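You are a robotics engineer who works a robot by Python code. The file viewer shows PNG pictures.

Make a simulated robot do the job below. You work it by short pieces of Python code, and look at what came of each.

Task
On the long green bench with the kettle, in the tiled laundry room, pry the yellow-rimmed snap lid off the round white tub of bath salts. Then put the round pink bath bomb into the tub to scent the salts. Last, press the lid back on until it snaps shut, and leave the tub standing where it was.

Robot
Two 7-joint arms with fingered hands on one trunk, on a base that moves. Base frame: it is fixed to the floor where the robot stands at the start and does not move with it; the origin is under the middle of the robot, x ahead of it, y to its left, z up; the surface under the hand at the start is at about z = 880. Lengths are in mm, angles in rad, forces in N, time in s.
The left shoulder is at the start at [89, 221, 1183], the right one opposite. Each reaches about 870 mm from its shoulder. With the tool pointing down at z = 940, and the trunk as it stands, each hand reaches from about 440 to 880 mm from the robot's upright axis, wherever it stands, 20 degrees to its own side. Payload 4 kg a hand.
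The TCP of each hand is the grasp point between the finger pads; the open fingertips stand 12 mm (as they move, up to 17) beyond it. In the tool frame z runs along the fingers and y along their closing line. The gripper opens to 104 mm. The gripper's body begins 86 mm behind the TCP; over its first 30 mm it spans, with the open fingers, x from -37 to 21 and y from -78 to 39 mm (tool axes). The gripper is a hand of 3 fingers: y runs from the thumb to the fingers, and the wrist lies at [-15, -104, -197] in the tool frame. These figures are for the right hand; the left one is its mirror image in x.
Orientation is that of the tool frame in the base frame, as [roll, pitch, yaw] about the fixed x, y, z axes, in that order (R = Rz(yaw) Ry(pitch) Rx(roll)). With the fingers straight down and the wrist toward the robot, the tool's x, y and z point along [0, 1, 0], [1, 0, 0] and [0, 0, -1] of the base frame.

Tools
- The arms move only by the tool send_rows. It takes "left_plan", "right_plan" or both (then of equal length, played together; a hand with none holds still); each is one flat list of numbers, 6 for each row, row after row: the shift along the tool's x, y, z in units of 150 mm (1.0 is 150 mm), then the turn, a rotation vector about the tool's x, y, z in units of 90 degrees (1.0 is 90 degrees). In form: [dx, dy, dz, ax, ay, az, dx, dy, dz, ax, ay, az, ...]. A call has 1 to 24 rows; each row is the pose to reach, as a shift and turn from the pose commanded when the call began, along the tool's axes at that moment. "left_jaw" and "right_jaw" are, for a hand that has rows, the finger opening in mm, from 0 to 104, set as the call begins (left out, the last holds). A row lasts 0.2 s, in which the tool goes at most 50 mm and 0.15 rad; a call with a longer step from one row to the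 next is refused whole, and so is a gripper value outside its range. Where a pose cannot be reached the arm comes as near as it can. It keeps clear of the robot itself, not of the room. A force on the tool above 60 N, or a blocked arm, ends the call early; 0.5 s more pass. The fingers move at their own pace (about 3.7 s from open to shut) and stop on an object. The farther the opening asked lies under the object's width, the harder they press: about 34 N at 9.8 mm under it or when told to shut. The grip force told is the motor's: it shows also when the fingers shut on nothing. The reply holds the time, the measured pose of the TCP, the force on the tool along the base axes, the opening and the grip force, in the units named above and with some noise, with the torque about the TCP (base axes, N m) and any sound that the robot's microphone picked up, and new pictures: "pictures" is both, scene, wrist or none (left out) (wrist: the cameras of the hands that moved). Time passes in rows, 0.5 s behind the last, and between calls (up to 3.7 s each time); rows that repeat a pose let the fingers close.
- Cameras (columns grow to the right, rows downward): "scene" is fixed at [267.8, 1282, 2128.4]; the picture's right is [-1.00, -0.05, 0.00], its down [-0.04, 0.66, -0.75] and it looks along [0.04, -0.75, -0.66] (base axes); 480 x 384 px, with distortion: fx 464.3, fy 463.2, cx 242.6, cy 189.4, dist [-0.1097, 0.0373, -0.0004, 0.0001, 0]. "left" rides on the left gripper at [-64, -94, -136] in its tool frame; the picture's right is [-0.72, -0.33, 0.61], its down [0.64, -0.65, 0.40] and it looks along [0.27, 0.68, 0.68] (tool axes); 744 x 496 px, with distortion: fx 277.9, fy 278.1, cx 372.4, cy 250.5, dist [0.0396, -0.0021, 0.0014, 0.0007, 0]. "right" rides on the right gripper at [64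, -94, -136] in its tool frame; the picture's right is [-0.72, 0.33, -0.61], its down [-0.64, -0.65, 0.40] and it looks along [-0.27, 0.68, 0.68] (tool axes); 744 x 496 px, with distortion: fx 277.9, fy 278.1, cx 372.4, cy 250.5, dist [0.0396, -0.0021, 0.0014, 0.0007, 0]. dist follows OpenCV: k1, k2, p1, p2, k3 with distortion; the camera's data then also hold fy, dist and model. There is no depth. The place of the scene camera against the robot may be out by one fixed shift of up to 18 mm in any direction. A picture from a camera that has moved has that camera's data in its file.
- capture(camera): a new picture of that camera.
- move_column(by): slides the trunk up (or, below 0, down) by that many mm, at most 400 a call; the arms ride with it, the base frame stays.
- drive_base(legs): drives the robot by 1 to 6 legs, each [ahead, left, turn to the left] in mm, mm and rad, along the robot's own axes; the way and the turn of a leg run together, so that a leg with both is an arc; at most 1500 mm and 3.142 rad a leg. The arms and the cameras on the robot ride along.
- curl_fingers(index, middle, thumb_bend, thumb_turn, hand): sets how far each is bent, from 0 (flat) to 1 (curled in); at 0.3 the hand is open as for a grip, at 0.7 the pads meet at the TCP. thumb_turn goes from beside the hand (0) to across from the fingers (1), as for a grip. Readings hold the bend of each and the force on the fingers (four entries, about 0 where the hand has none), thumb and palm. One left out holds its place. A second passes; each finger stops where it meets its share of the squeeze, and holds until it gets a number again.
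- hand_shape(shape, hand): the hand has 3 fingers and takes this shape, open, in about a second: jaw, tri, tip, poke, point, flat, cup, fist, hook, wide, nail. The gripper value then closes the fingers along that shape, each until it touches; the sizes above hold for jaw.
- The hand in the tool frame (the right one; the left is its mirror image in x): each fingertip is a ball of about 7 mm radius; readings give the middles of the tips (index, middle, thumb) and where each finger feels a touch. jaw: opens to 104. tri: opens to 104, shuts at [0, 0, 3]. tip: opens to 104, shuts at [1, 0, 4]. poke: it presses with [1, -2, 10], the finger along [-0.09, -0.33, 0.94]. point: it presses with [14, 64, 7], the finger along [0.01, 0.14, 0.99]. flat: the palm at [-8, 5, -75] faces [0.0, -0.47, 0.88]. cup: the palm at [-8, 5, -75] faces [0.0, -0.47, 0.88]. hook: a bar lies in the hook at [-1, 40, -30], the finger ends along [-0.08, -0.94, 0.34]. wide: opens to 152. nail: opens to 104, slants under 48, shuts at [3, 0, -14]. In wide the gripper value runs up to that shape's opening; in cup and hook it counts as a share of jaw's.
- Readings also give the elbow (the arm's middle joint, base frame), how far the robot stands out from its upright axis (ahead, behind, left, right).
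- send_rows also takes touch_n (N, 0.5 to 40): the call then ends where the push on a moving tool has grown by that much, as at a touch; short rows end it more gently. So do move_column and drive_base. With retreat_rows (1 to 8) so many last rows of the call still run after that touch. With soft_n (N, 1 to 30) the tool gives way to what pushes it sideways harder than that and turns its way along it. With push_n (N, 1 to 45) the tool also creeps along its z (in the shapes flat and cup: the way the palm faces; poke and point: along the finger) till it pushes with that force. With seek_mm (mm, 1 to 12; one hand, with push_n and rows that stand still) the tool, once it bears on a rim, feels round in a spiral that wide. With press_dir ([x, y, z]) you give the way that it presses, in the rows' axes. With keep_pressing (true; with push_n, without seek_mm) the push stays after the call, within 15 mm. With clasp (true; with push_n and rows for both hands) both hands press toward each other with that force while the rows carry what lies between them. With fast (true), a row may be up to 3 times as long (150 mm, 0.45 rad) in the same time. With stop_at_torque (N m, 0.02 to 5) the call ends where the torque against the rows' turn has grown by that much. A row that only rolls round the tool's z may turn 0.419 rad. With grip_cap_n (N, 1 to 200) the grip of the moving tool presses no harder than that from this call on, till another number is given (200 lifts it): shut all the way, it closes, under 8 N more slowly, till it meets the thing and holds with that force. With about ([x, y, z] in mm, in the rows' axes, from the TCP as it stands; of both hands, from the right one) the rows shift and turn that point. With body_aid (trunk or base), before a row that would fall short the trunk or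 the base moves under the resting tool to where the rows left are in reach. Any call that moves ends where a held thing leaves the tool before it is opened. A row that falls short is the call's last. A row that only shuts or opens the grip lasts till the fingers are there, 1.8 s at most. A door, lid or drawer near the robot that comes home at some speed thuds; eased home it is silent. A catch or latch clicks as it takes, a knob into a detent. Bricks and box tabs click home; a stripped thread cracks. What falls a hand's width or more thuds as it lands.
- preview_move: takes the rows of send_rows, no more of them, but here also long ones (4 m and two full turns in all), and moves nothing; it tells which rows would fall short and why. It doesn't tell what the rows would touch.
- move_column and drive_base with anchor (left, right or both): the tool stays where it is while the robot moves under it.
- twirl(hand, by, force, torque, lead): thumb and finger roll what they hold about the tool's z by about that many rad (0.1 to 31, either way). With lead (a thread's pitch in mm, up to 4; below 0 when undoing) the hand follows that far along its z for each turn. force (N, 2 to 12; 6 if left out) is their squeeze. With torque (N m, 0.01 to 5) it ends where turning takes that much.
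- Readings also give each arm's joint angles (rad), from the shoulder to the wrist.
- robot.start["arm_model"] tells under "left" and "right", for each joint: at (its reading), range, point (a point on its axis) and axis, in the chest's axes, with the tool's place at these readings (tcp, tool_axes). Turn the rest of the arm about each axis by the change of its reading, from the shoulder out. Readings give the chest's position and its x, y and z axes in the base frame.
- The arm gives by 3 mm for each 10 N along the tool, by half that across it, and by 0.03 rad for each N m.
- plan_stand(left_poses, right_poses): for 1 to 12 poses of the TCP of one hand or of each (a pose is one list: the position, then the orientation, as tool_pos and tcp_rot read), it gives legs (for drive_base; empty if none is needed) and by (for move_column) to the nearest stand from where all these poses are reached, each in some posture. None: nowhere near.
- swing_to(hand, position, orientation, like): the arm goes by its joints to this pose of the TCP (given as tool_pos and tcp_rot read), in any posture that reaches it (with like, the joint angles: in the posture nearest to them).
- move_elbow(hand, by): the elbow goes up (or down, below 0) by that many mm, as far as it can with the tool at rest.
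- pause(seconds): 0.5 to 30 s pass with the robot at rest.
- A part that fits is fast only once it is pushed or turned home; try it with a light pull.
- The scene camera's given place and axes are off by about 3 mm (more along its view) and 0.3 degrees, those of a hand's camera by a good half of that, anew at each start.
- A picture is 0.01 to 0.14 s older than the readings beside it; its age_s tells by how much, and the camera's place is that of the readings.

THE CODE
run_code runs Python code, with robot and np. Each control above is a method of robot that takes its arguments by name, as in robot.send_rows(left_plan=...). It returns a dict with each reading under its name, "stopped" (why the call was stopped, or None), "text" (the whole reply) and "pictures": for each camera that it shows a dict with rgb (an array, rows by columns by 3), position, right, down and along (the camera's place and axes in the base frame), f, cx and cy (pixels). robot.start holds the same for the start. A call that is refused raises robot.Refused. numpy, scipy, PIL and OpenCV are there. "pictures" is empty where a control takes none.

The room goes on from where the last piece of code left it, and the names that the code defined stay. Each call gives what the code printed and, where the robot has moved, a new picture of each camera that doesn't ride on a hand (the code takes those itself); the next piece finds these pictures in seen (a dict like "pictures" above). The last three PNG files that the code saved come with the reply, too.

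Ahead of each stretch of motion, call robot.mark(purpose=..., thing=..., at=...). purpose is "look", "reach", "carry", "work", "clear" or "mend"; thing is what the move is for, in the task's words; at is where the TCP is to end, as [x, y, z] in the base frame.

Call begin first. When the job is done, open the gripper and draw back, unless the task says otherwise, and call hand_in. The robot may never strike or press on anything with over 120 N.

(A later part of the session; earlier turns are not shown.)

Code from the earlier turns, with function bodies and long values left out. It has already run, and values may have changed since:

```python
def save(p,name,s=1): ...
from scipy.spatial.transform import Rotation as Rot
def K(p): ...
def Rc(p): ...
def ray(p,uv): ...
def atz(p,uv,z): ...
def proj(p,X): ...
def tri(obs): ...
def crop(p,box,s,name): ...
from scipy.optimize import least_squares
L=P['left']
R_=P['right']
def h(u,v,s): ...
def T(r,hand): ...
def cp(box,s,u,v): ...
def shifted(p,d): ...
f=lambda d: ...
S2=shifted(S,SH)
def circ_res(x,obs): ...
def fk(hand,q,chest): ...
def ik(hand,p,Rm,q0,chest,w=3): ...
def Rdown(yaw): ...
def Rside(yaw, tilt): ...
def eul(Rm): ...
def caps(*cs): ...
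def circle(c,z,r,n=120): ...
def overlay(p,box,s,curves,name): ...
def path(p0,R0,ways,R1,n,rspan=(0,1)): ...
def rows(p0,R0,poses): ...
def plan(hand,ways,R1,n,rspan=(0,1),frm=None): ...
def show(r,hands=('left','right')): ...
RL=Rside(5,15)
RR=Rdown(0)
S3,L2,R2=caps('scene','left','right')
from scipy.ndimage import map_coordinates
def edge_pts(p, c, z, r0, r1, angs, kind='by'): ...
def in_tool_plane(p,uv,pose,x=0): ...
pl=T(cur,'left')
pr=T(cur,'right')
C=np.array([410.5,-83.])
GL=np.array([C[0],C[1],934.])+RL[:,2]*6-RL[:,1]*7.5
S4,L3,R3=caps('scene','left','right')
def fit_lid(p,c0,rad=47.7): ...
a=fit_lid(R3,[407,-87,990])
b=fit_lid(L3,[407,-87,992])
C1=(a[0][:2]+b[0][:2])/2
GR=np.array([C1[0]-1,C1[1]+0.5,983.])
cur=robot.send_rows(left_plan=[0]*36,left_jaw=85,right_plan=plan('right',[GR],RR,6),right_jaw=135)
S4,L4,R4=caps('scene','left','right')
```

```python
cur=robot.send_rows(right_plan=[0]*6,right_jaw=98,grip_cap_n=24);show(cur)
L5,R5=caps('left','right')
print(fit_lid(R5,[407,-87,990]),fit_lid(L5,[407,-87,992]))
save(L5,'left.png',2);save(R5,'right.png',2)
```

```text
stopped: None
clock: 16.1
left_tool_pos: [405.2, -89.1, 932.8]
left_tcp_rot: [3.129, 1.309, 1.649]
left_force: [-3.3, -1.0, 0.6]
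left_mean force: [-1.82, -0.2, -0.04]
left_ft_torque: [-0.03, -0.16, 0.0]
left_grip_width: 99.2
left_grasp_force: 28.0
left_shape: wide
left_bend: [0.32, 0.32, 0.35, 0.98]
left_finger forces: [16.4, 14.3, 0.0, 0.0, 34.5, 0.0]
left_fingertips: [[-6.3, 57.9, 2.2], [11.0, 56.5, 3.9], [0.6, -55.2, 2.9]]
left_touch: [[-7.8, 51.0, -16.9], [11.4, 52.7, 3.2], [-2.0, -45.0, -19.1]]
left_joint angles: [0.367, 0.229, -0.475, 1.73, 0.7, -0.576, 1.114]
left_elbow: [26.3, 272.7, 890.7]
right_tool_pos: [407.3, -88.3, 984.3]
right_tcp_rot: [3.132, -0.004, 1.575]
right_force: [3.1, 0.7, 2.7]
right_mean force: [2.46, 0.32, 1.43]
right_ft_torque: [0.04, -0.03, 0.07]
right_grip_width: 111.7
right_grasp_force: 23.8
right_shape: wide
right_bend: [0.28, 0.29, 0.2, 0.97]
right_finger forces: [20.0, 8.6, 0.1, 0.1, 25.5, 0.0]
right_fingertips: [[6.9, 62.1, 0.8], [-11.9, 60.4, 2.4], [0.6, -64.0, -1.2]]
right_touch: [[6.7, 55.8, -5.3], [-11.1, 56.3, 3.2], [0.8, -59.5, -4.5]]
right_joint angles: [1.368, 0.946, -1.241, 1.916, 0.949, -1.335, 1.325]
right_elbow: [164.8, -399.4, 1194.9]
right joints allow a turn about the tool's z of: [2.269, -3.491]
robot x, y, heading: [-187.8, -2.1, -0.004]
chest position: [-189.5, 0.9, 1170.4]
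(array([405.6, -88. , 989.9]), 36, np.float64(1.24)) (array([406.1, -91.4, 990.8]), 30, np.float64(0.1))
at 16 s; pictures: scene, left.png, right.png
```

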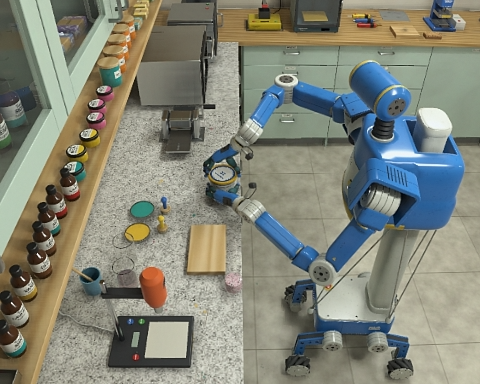

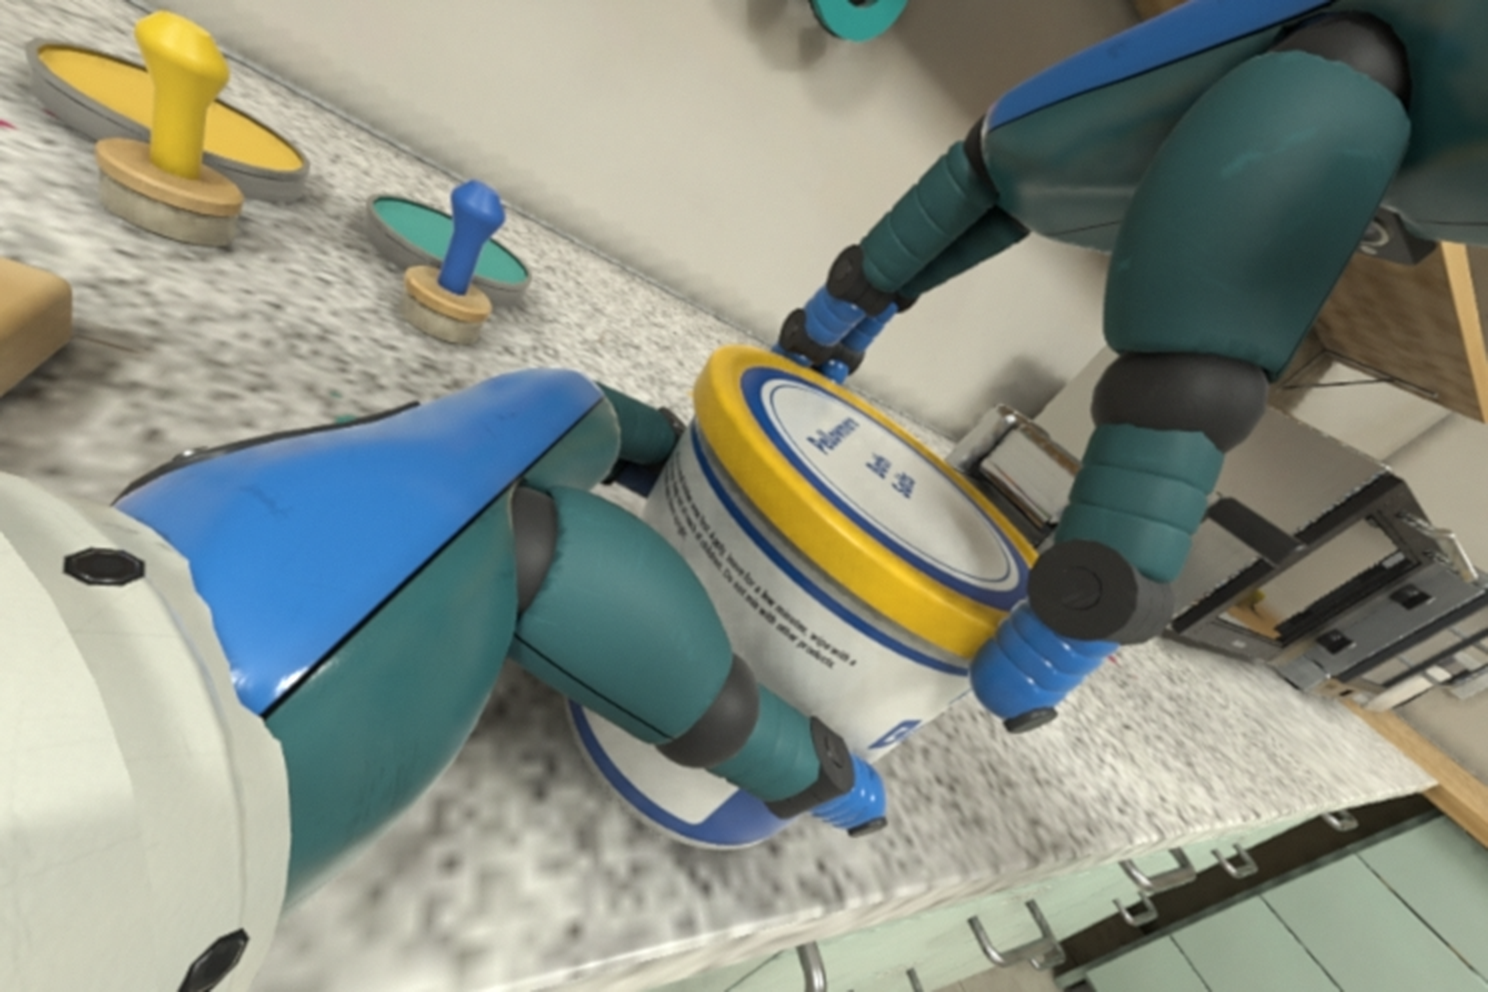

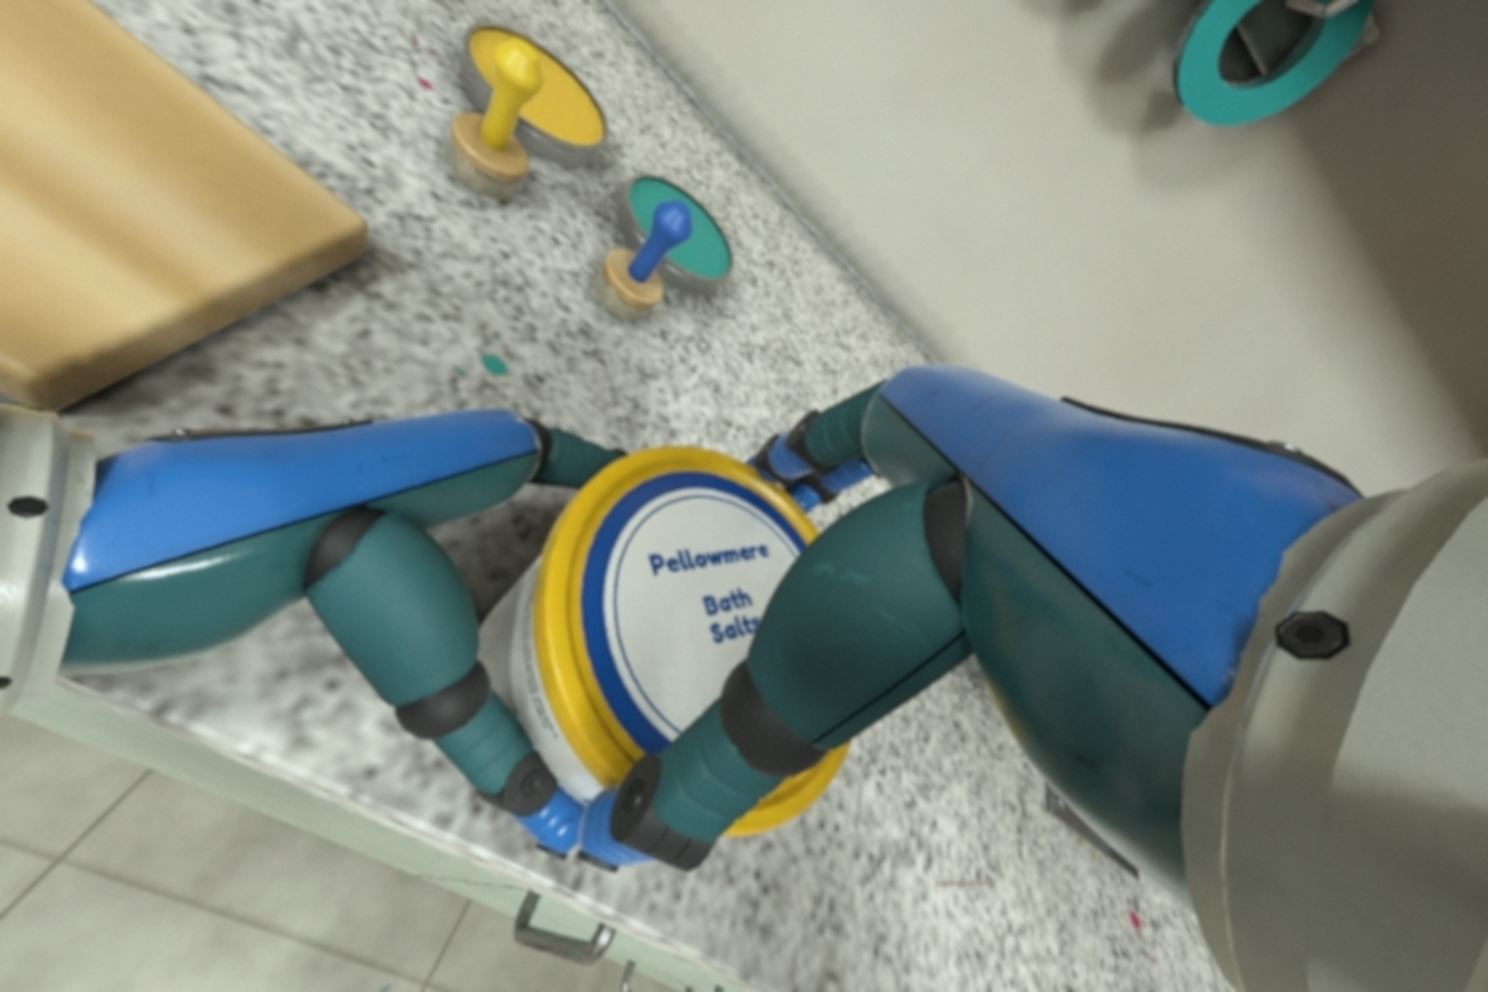

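```python
grip_pose=T(cur,'right');hold_pose=T(cur,'left')
robot.mark(purpose='work',thing='yellow-rimmed snap lid',at=(grip_pose[0]+[0,0,9]).tolist())
n=8;rp_=[];lp=[]
piv=np.array([0,-58,-4.])
for i in range(1,n+1):
    s=i/n;Rr=Rot.from_rotvec([-np.radians(5)*s,0,0])
    d=piv-Rr.apply(piv)+np.array([0,0,-4*s])
    rp_+=list(d/150)+list(Rr.as_rotvec()/(np.pi/2))
    lp+=list(RL.T@np.array([0,0,-2.5*s])/150)+[0,0,0]
cur=robot.send_rows(left_plan=[float(x) for x in lp],right_plan=[float(x) for x in rp_]);show(cur)
L6,R6=caps('left','right')
save(L6,'left.png',2);save(R6,'right.png',2)
```

```text
stopped: None
clock: 18.2
left_tool_pos: [404.7, -87.3, 931.2]
left_tcp_rot: [3.107, 1.311, 1.627]
left_force: [1.0, -1.2, 3.6]
left_ft_torque: [0.06, -0.16, -0.01]
left_grip_width: 99.6
left_grasp_force: 27.4
left_shape: wide
left_bend: [0.32, 0.32, 0.34, 0.97]
left_finger forces: [16.7, 15.1, 0.0, 0.0, 32.4, 0.0]
left_fingertips: [[-6.0, 59.1, 0.9], [11.3, 56.8, 4.6], [-0.9, -55.1, 3.3]]
left_touch: [[-7.2, 52.5, -16.7], [11.7, 52.8, 3.2], [-2.8, -45.2, -17.9]]
left_joint angles: [0.368, 0.234, -0.476, 1.724, 0.709, -0.567, 1.107]
left_elbow: [27.4, 272.9, 888.5]
right_tool_pos: [408.8, -88.5, 992.7]
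right_tcp_rot: [3.052, -0.001, 1.577]
right_force: [-0.7, 1.5, 0.2]
right_ft_torque: [0.01, 0.04, 0.02]
right_grip_width: 98.5
right_grasp_force: 21.0
right_shape: wide
right_bend: [0.27, 0.28, 0.35, 0.97]
right_finger forces: [21.0, 11.8, 0.0, 0.0, 31.8, 0.1]
right_fingertips: [[6.8, 63.3, 1.2], [-10.5, 62.3, 3.2], [0.6, -62.1, 0.5]]
right_touch: [[6.6, 57.7, -2.8], [-10.1, 58.5, 3.0], [-0.6, -56.9, -3.1]]
right_joint angles: [1.361, 0.963, -1.241, 1.976, 0.86, -1.34, 1.377]
right_elbow: [161.4, -402.7, 1195.6]
left joints allow a turn about the tool's z of: [6.283, -2.793]
right joints allow a turn about the tool's z of: [2.094, -3.84]
robot x, y, heading: [-187.8, -2.1, -0.004]
chest position: [-187.3, -1.1, 1171.1]
heard: pop
at 18 s; pictures: scene, left.png, right.png
```

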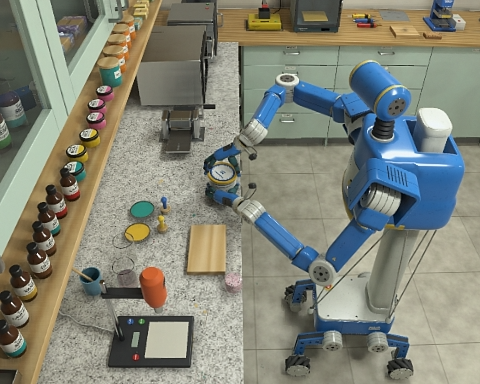

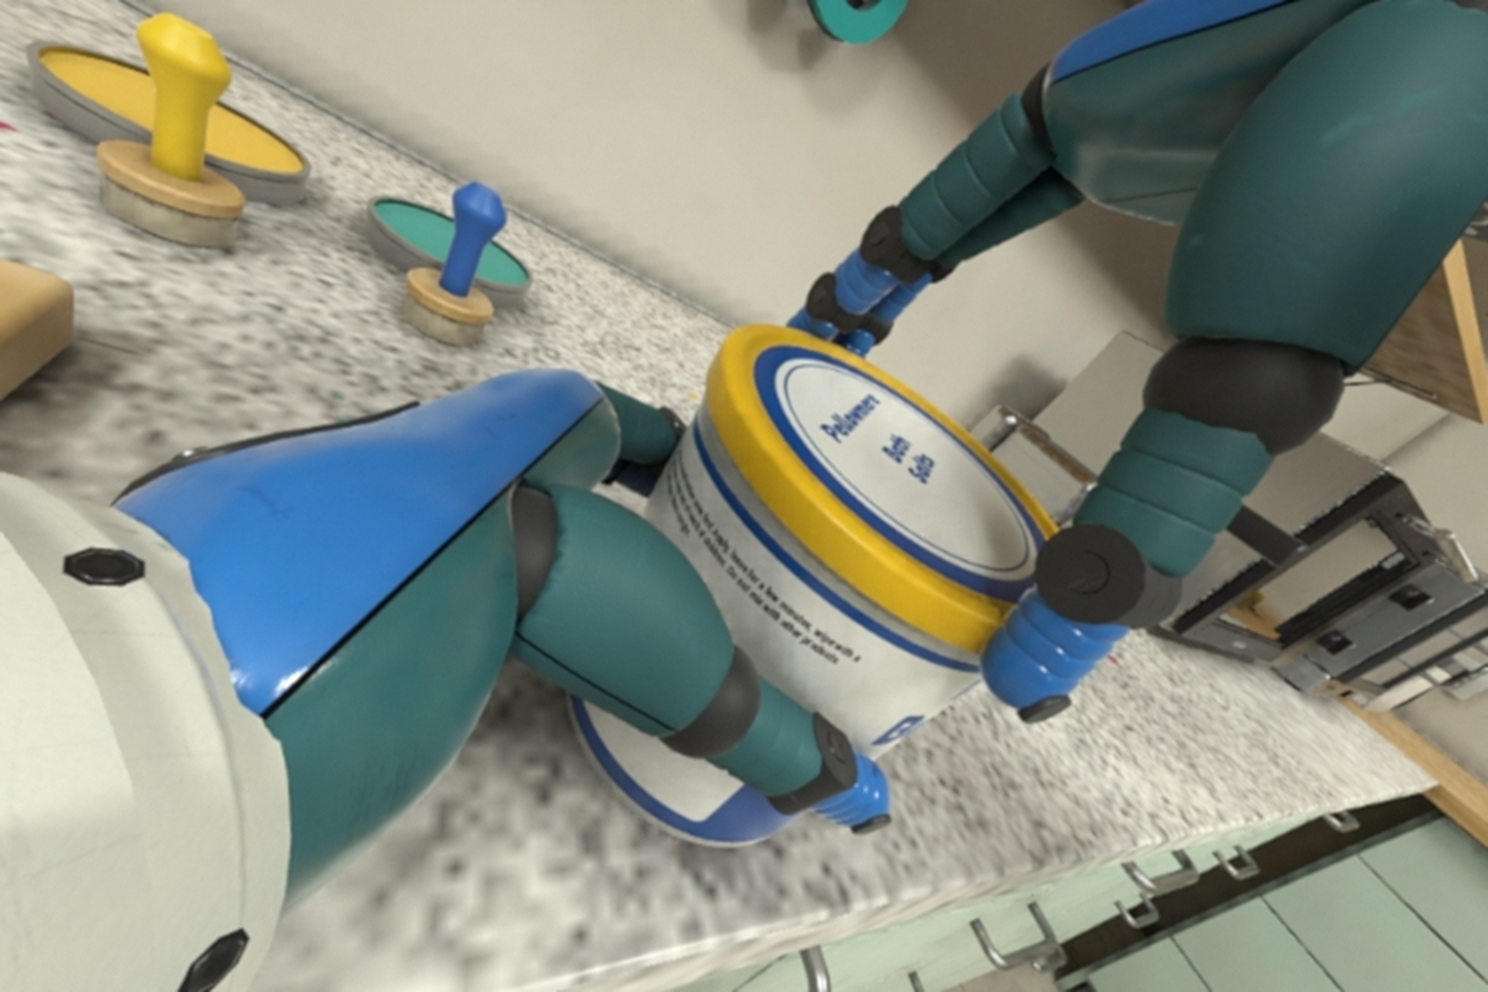

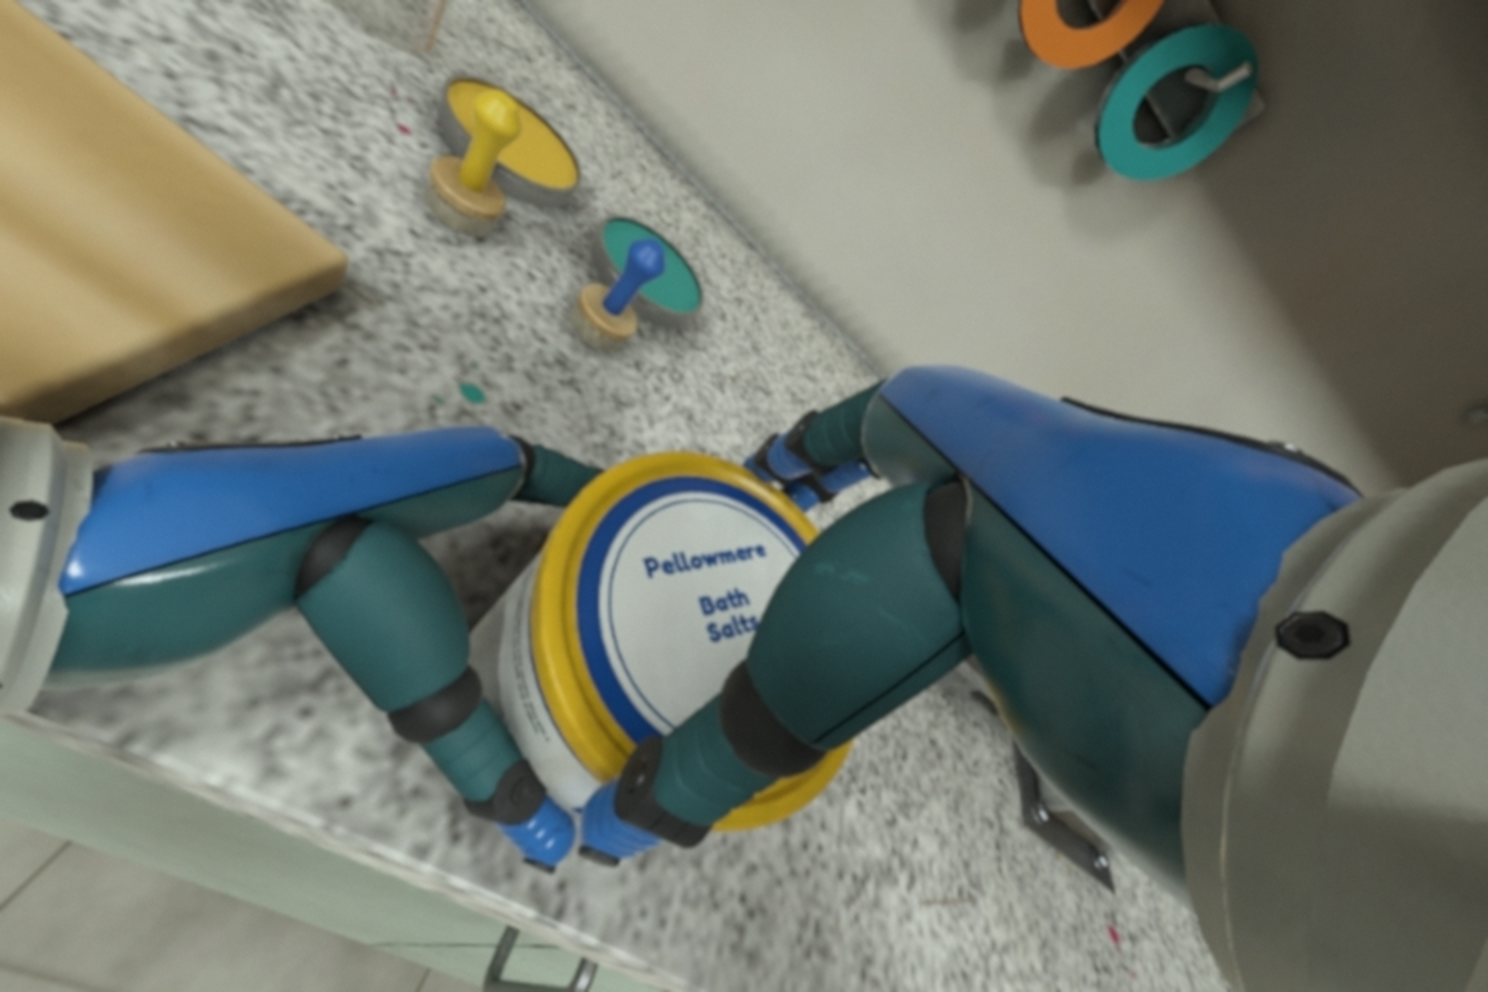

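```python
p0,R0=T(cur,'right')
tgt=p0+[0,0,32]
robot.mark(purpose='carry',thing='yellow-rimmed snap lid',at=tgt.tolist())
cur=robot.send_rows(right_plan=plan('right',[tgt],RR,5,(0.2,1)));show(cur)
L7,R7=caps('left','right')
save(L7,'left.png',2);save(R7,'right.png',2)
print(atz(S2,[(163,152),(190,152),(197,138),(210,106)],890).round())
```

```text
stopped: stopped in row 5 (right hand): the held thing left the tool; the commanded pose is now the measured one
clock: 20.0
left_tool_pos: [404.6, -86.8, 931.2]
left_tcp_rot: [3.1, 1.309, 1.62]
left_force: [0.3, -0.5, 2.3]
left_ft_torque: [0.02, -0.07, -0.02]
left_grip_width: 99.6
left_grasp_force: 28.5
left_shape: wide
left_bend: [0.32, 0.32, 0.35, 0.97]
left_finger forces: [15.9, 15.7, 0.0, 0.1, 32.5, 0.0]
left_fingertips: [[-6.0, 59.1, 0.9], [11.3, 56.8, 4.6], [-0.9, -55.1, 3.3]]
left_touch: [[-8.0, 51.5, -15.7], [9.8, 53.7, 4.3], [-1.9, -45.7, -18.7]]
left_joint angles: [0.367, 0.236, -0.476, 1.728, 0.707, -0.567, 1.107]
left_elbow: [27.4, 272.9, 888.5]
right_tool_pos: [408.8, -86.7, 1020.5]
right_tcp_rot: [3.131, -0.001, 1.573]
right_force: [-0.7, -0.4, 0.3]
right_ft_torque: [0.0, 0.02, 0.02]
right_grip_width: 95.6
right_grasp_force: 0.1
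right_shape: wide
right_bend: [0.32, 0.32, 0.34, 0.98]
right_finger forces: [0.1, 0.0, 0.0, 0.0, 0.1, 0.0]
right_fingertips: [[6.1, 55.6, 4.1], [-11.5, 56.0, 4.3], [-0.6, -56.3, 2.0]]
right_joint angles: [1.415, 0.956, -1.196, 1.909, 1.016, -1.386, 1.292]
right_elbow: [166.2, -393.7, 1211.0]
right joints allow a turn about the tool's z of: [2.269, -3.491]
robot x, y, heading: [-187.8, -2.1, -0.004]
chest position: [-186.8, -1.3, 1171.0]
stopped in row 5 (right hand): the held thing left the tool; the commanded pose is now the measured one
[[ 697. -349.  890.]
 [ 577. -355.  890.]
 [ 560. -463.  890.]
 [ 530. -743.  890.]]
at 20 s; pictures: scene, left.png, right.png
```

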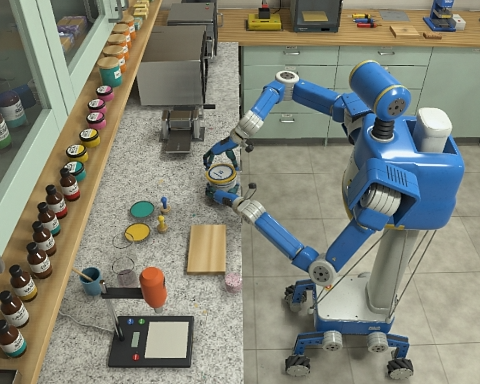

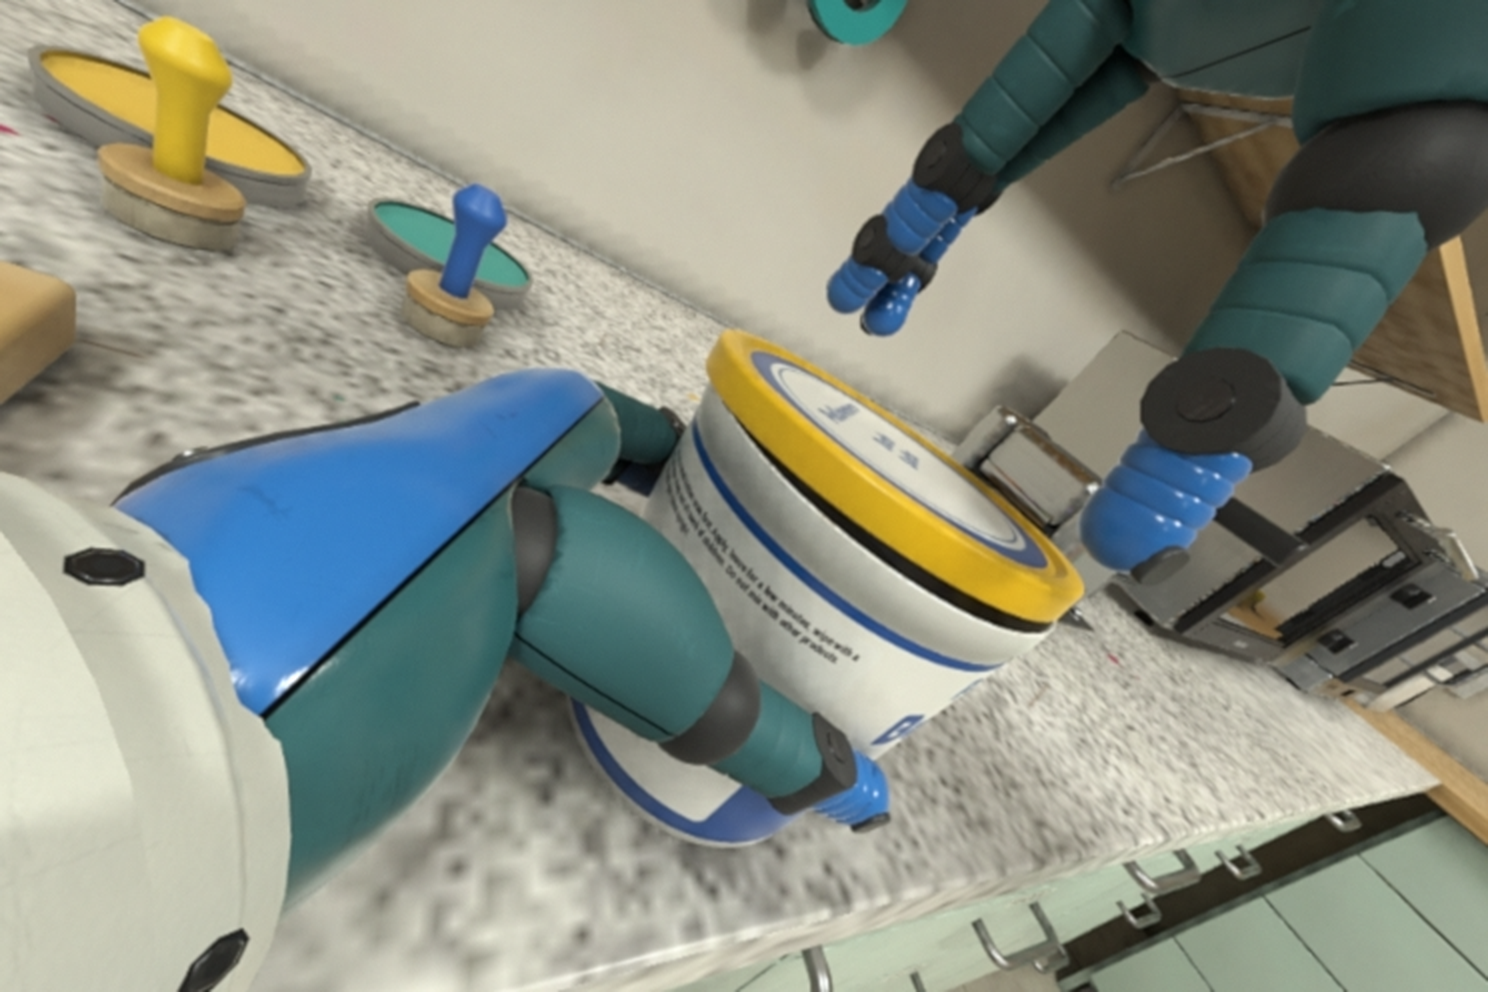

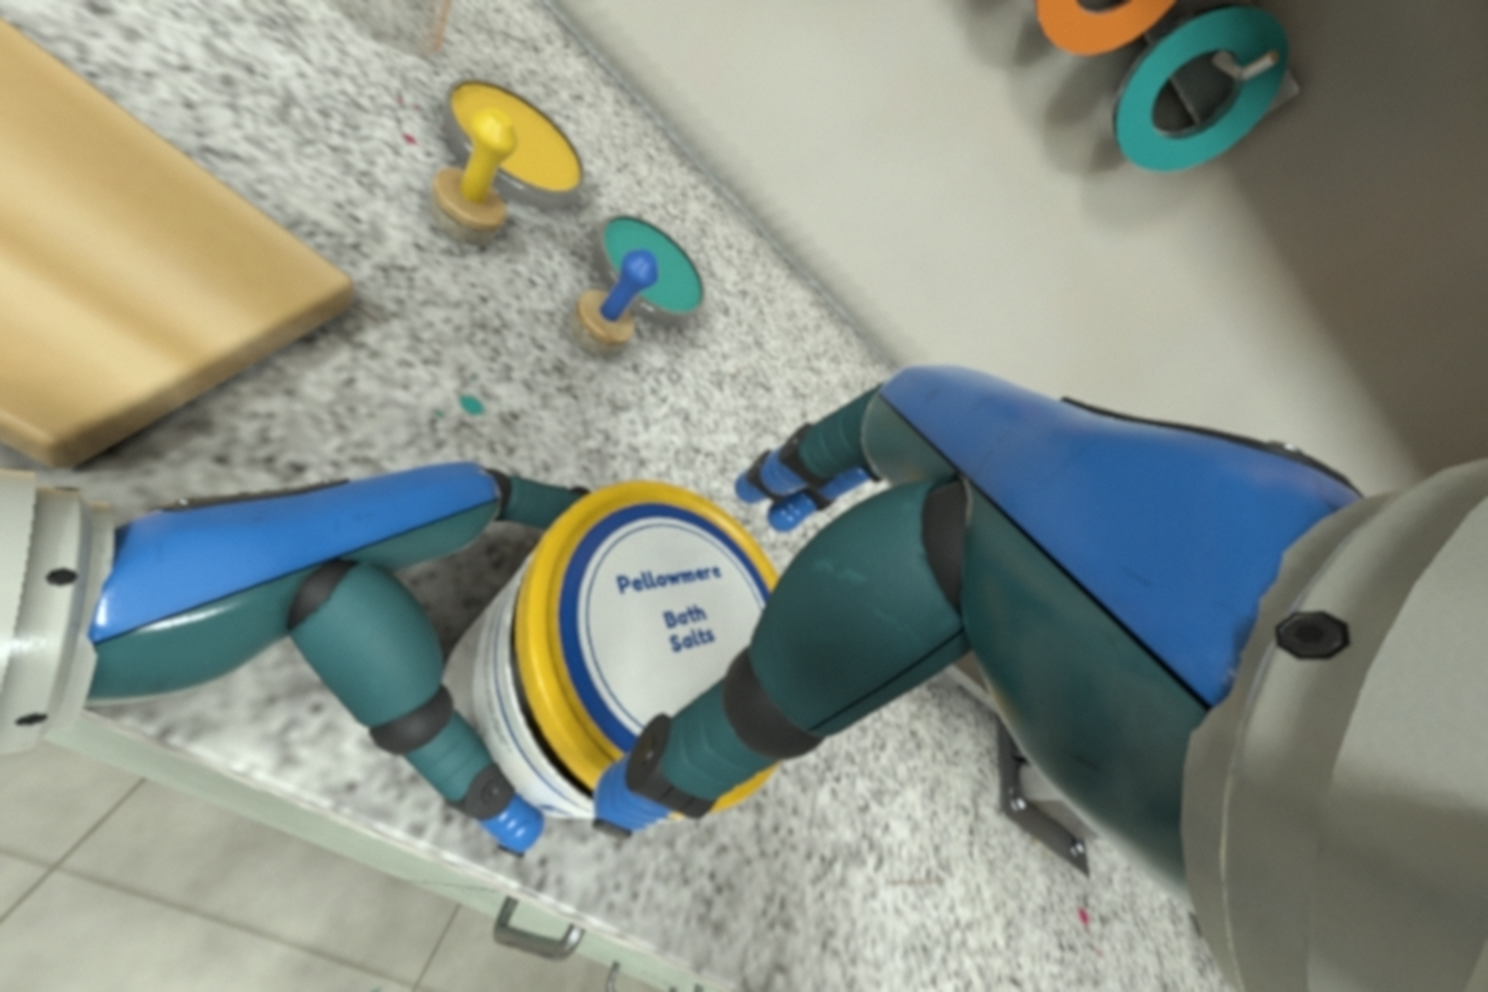

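```python
def capr(c):
    r=robot.capture(camera=c);return r,r['pictures'][c]
mount={}
for hand in ['left','right']:
    ps=[];Rs=[];tp=[]
    for i in range(4):
        r,p=capr(hand)
        p0,R0=T(r if hand+'_tool_pos' in r else cur,hand);ps.append(R0.T@(p['position']-p0));Rs.append(R0.T@Rc(p));tp.append(np.r_[p0,p['position']])
    print(hand,np.round(ps,1).tolist(),np.round(tp,1).tolist())
    mount[hand]=(np.mean(ps,0),Rot.from_matrix(Rs).mean().as_matrix())
print(r['text'][:300])
L8,R8=caps('left','right')
def disc_axes(x):
    n=np.array([x[3],x[4],1.]);n/=np.linalg.norm(n);u=np.cross([0,1,0],n);u/=np.linalg.norm(u);return u,np.cross(n,u),n
def edge3(p,x,r0=36,r1=60):
    im=p['rgb'].astype(float);ch=im[...,0]-im[...,2];u,v_,n=disc_axes(x);out=[]
    for a in np.radians(np.arange(0,360,4)):
        rs=np.linspace(r0,r1,90);uv=proj(p,x[:3]+rs[:,None]*(np.cos(a)*u+np.sin(a)*v_))
        if (uv<1).any() or (uv[:,0]>im.shape[1]-2).any() or (uv[:,1]>im.shape[0]-2).any(): continue
        v=map_coordinates(ch,[uv[:,1],uv[:,0]],order=1);j=v.argmax()
        if j==0: continue
        i=v[:j].argmin()
        if v[i]>-25 or v[j]<100: continue
        th=(v[i]+v[j])/2;k=i+np.argmax(v[i:]>th);out.append(uv[k-1]+(uv[k]-uv[k-1])*(th-v[k-1])/(v[k]-v[k-1]))
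    return np.array(out)
def res3(x,p,e,rad):
    u,v_,n=disc_axes(x);d=ray(p,e);o=np.array(p['position']);X=o+d*(((x[:3]-o)@n)/(d@n))[:,None]
    return np.linalg.norm(X-x[:3],axis=1)-rad
def fit3(p,x0,rad=47.7):
    x=np.array(x0,float)
    for it in range(3):
        e=edge3(p,x);o=least_squares(res3,x,args=(p,e,rad),loss='cauchy',f_scale=.3,x_scale=[1,1,1,.02,.02]);x=o.x
    print('  lid',x[:3].round(1),'normal tilt deg',np.degrees(np.arctan(x[3:])).round(1),len(e),np.median(abs(o.fun)).round(2));return x
for p in [R4,R5,R6,R7,R8]: xr=fit3(p,[408,-89,992,0,0])
for p in [L4,L5]: fit3(p,[408,-90,992,0,0])
fit3(L6,[408,-90,999,-.07,.07]);xl=fit3(L8,[410,-92,998,0.04,-.08])
pr7=T(cur,'right')
print('thumb L5',in_tool_plane(L5,[h(1083,590,2)],grip_pose,9).round(1),in_tool_plane(L5,[h(1012,680,2)],grip_pose,0).round(1))
print('thumb L7',in_tool_plane(L7,[h(1208,400,2)],pr7,9).round(1),in_tool_plane(L7,[h(1130,527,2)],pr7,0).round(1))
print('index L7',in_tool_plane(L7,[h(930,152,2),h(868,238,2)],pr7,14).round(1),in_tool_plane(L7,[h(848,290,2)],pr7,6).round(1))
crop(L8,(320,40,680,440),3,'a.png')
```

```text
left [[-66.5, -92.6, -134.4], [-66.5, -92.6, -134.4], [-66.5, -92.6, -134.4], [-66.5, -92.6, -134.4]] [[404.6, -86.8, 931.2, 301.3, 17.0, 1029.2], [404.6, -86.8, 931.2, 301.3, 17.0, 1029.2], [404.6, -86.8, 931.2, 301.3, 17.0, 1029.2], [404.6, -86.8, 931.2, 301.3, 17.0, 1029.2]]
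right [[62.4, -93.9, -133.8], [62.4, -93.9, -133.8], [62.4, -93.9, -133.8], [62.4, -93.9, -133.8]] [[408.8, -86.7, 1020.5, 313.4, -24.6, 1153.4], [408.8, -86.7, 1020.5, 313.4, -24.6, 1153.4], [408.8, -86.7, 1020.5, 313.4, -24.6, 1153.4], [408.8, -86.7, 1020.5, 313.4, -24.6, 1153.4]]
taken
  lid [406.8 -87.9 989.1] normal tilt deg [ 0.7 -0.2] 52 0.03
  lid [403.6 -87.5 992.9] normal tilt deg [ 1.8 -0.2] 53 0.09
  lid [403.7 -87.4 998.8] normal tilt deg [-3.4  3.5] 46 0.06
  lid [412.6 -89.5 994.3] normal tilt deg [ 4.9 -1.8] 59 0.06
  lid [412.6 -89.5 994.3] normal tilt deg [ 4.9 -1.8] 59 0.06
  lid [408.  -90.5 992.3] normal tilt deg [0.  0.3] 54 0.07
  lid [405.3 -91.  991.2] normal tilt deg [0.1 0.3] 43 0.07
  lid [408.3 -92.5 997.2] normal tilt deg [-5.3  4.1] 48 0.04
  lid [ 340.9   33.1 1050.5] normal tilt deg [-20.1 -22.9] 6 0.0
thumb L5 [[  9.  -62.4 -25. ]] [[  0.  -63.   -2.4]]
thumb L7 [[  9.  -53.3 -20.4]] [[  0.  -56.2   0.4]]
index L7 [[ 14.   45.7 -36.9]
 [ 14.   47.3 -12.8]] [[ 6.  53.3  1.6]]
at 20 s; pictures: a.png
```

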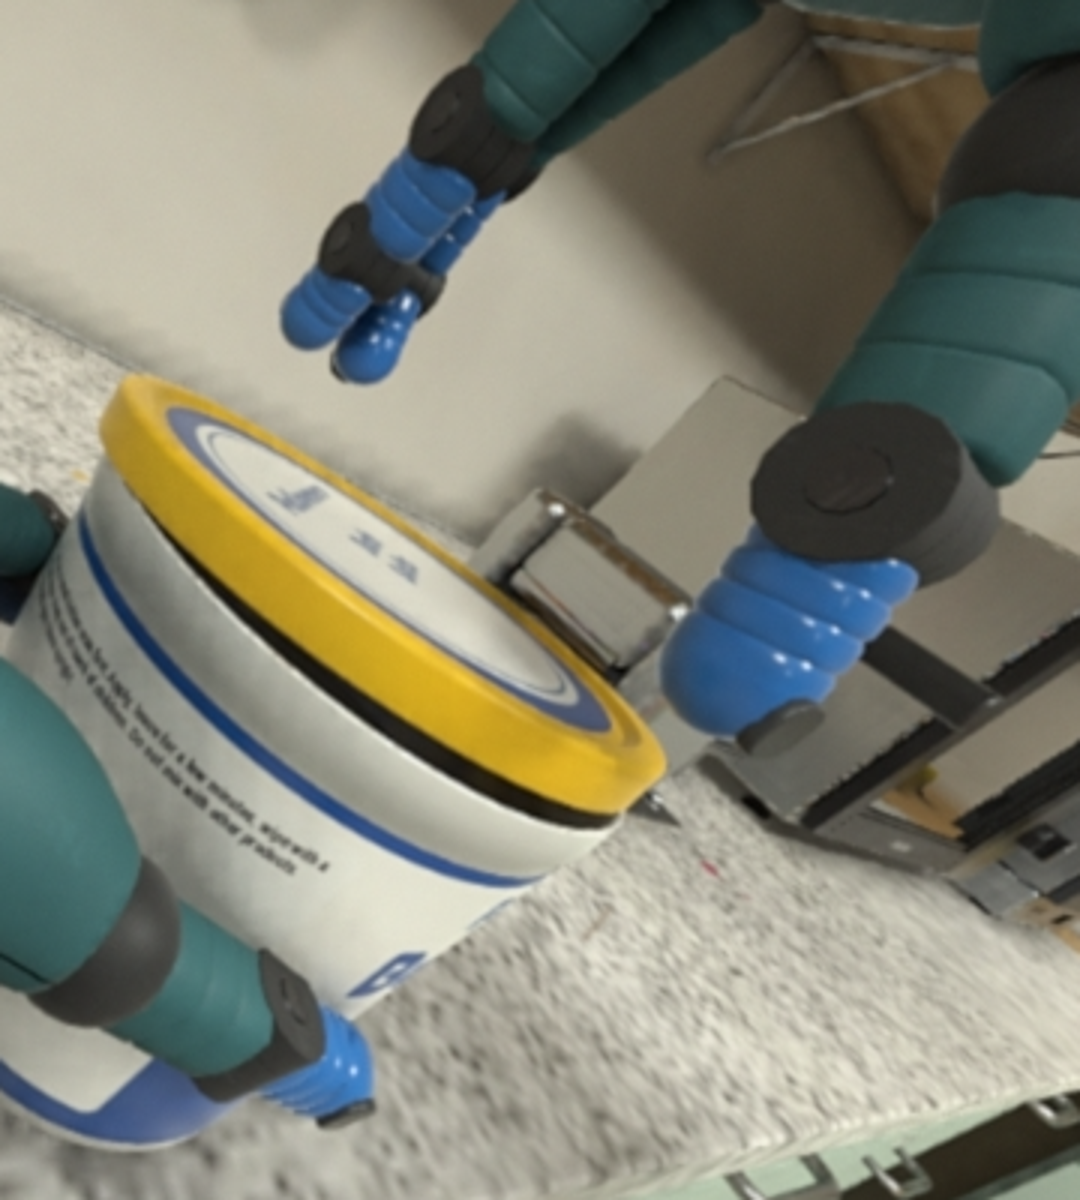

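```python
b=(320,40)
e=np.array([cp(b,3,*q) for q in [(166,413),(185,406),(230,421),(300,455),(400,520),(480,578),(560,655),(605,710),(608,730),(570,729),(500,703),(420,657),(340,602),(260,535),(200,474),(172,435)]])
o=least_squares(res3,[413,-92,997,.08,-.04],args=(L8,e,47.7),x_scale=[1,1,1,.02,.02]);xl=o.x;print(xl[:3],np.degrees(xl[3:]),o.fun.round(1))
def ring(x,dz,r,n=160):
    u,v,nn=disc_axes(x);a=np.linspace(0,2*np.pi,n);return x[:3]+nn*dz+r*(np.cos(a)[:,None]*u+np.sin(a)[:,None]*v)
rim=np.array([cp(b,3,*q) for q in [(160,525),(200,575),(270,645),(350,712),(440,772),(520,815),(570,829),(605,825)]])
blue=np.array([cp(b,3,*q) for q in [(82,530),(100,590),(150,658),(230,738),(320,808),(410,858),(480,880),(520,882)]])
def f(x):
    return np.r_[circ_res(np.r_[x[:2],x[2],53.],[(L8,blue,1)]),circ_res(np.r_[x[:2],x[3],x[4]],[(L8,rim,1)])]
o=least_squares(f,[408,-90,977,990,54]);print(o.x,o.fun.round(1));tubL=o.x
overlay(L8,(330,150,560,350),6,[ring(xl,0,57),ring(xl,-7,57),circle(tubL,tubL[3],tubL[4])],'a.png')
overlay(R8,(210,220,420,430),6,[ring(xr,0,57),ring(xr,-7,57),circle([407,-88],987,54.5)],'b.png')
```

```text
[416.01848925 -94.90807173 995.05807873] [2.54315105 0.23674515] [ 0.5  0.8 -0.5  0.1 -1.3  2.  -1.5  0.4  0.5 -0.7  0.1  0.3  0.5 -0.4
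 -0.7 -0.3]
[410.26934877 -93.08476043 974.72463014 989.34070146  54.08914693] [-0.   0.8  0.2 -0.2 -0.2 -0.3 -0.4 -0.  -0.6 -0.4 -0.2  0.3  0.2  0.7
  0.3 -0.3]
at 20 s; pictures: a.png, b.png
```

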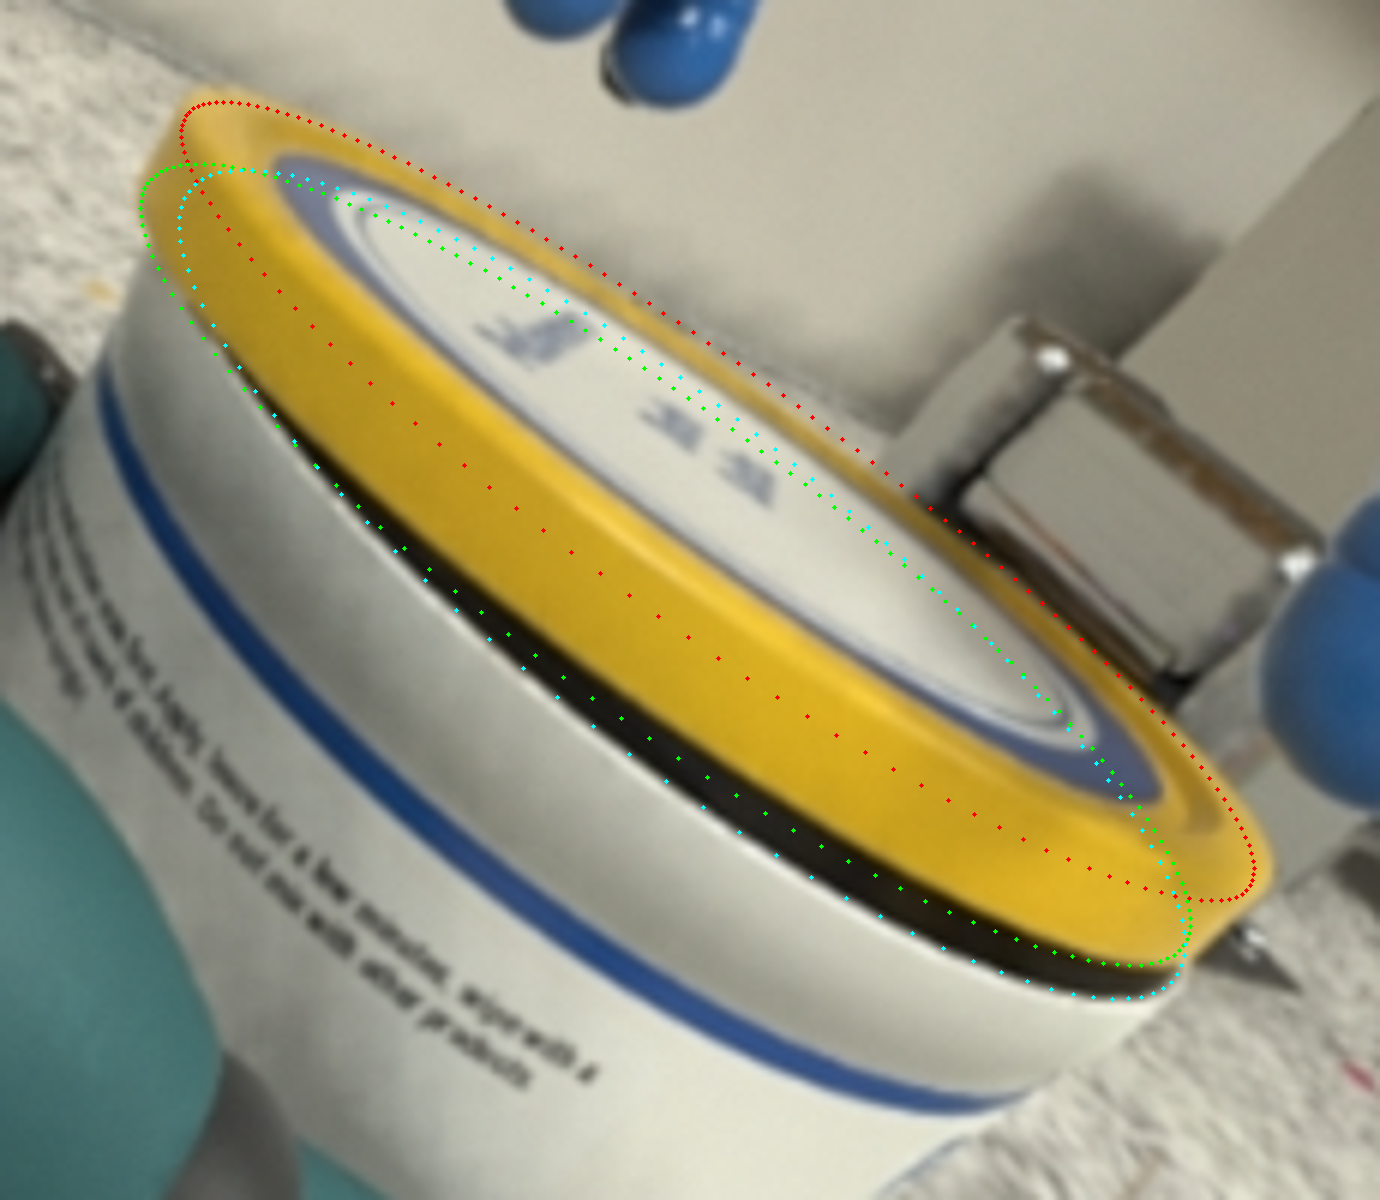

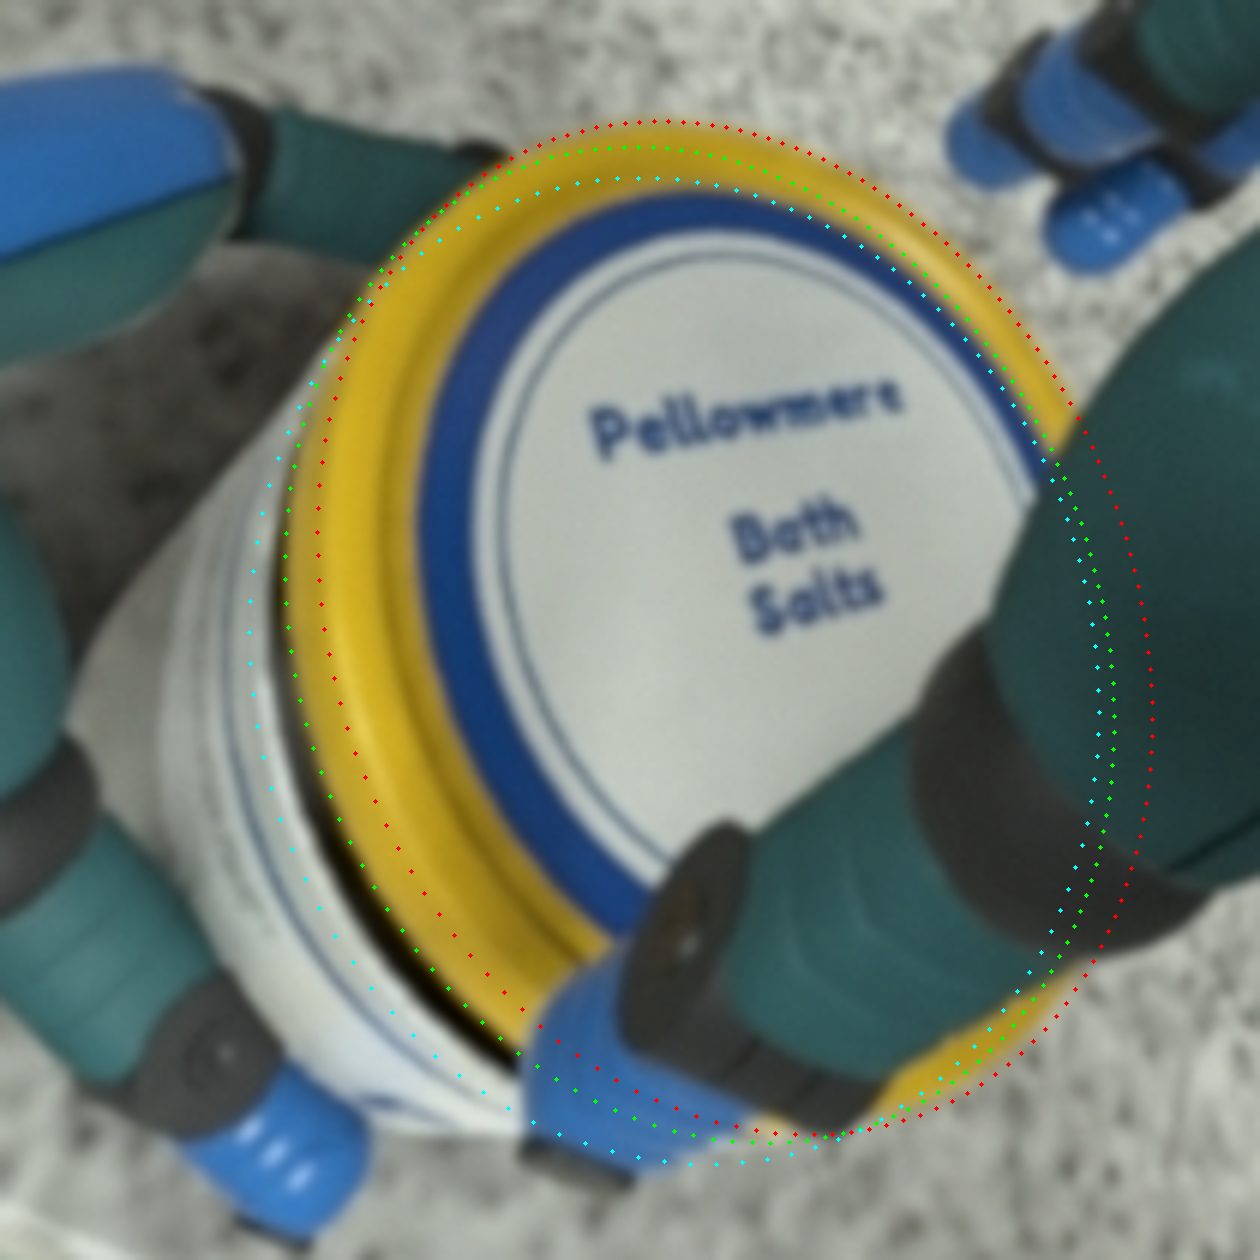

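```python
def toolcam(p,hand):
    q=dict(p);s=1 if hand=='right' else -1
    q['position']=np.array([64.*s,-94,-136]);M=MR[hand];q['right'],q['down'],q['along']=M.T;return q
MR={}
for hand,lst in [('right',[(R_,T(robot.start,'right')),(R2,pr),(R5,grip_pose),(R7,pr7)]),('left',[(L,T(robot.start,'left')),(L2,pl),(L5,hold_pose),(L7,T(cur,'left'))])]:
    MR[hand]=Rot.from_matrix([po[1].T@Rc(p) for p,po in lst]).mean().as_matrix()
    print(hand,[ (po[1].T@(p['position']-po[0])).round(1).tolist() for p,po in lst],MR[hand].T.round(3).tolist())
x4=fit3(toolcam(R4,'right'),[0,0,-6,0,0]);x5=fit3(toolcam(R5,'right'),[0,-1,-6,0,0]);x6=fit3(toolcam(R6,'right'),[0,-1,-6,0,0]);x8=fit3(toolcam(R8,'right'),[-2,4,25,0,0])
```

```text
right [[64.2, -92.5, -134.8], [63.1, -93.9, -134.8], [63.9, -92.8, -135.3], [62.4, -93.9, -133.8]] [[-0.72, 0.326, -0.613], [-0.64, -0.653, 0.404], [-0.269, 0.683, 0.679]]
left [[-64.6, -94.9, -136.6], [-65.4, -95.3, -136.4], [-64.2, -94.8, -135.9], [-66.5, -92.6, -134.4]] [[-0.719, -0.326, 0.614], [0.641, -0.652, 0.404], [0.269, 0.684, 0.678]]
  lid [ 0.6 -0.2 -8.3] normal tilt deg [ 0.1 -0.4] 53 0.04
  lid [ 0.9 -4.8 -9.4] normal tilt deg [ 0.1 -2.3] 53 0.06
  lid [ 0.7 -3.7 -7.2] normal tilt deg [-3.6 -2.2] 48 0.07
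  lid [-1.3  3.4 24.4] normal tilt deg [ 1.7 -5.5] 58 0.05
at 20 s; pictures: none, as the robot has not moved
```

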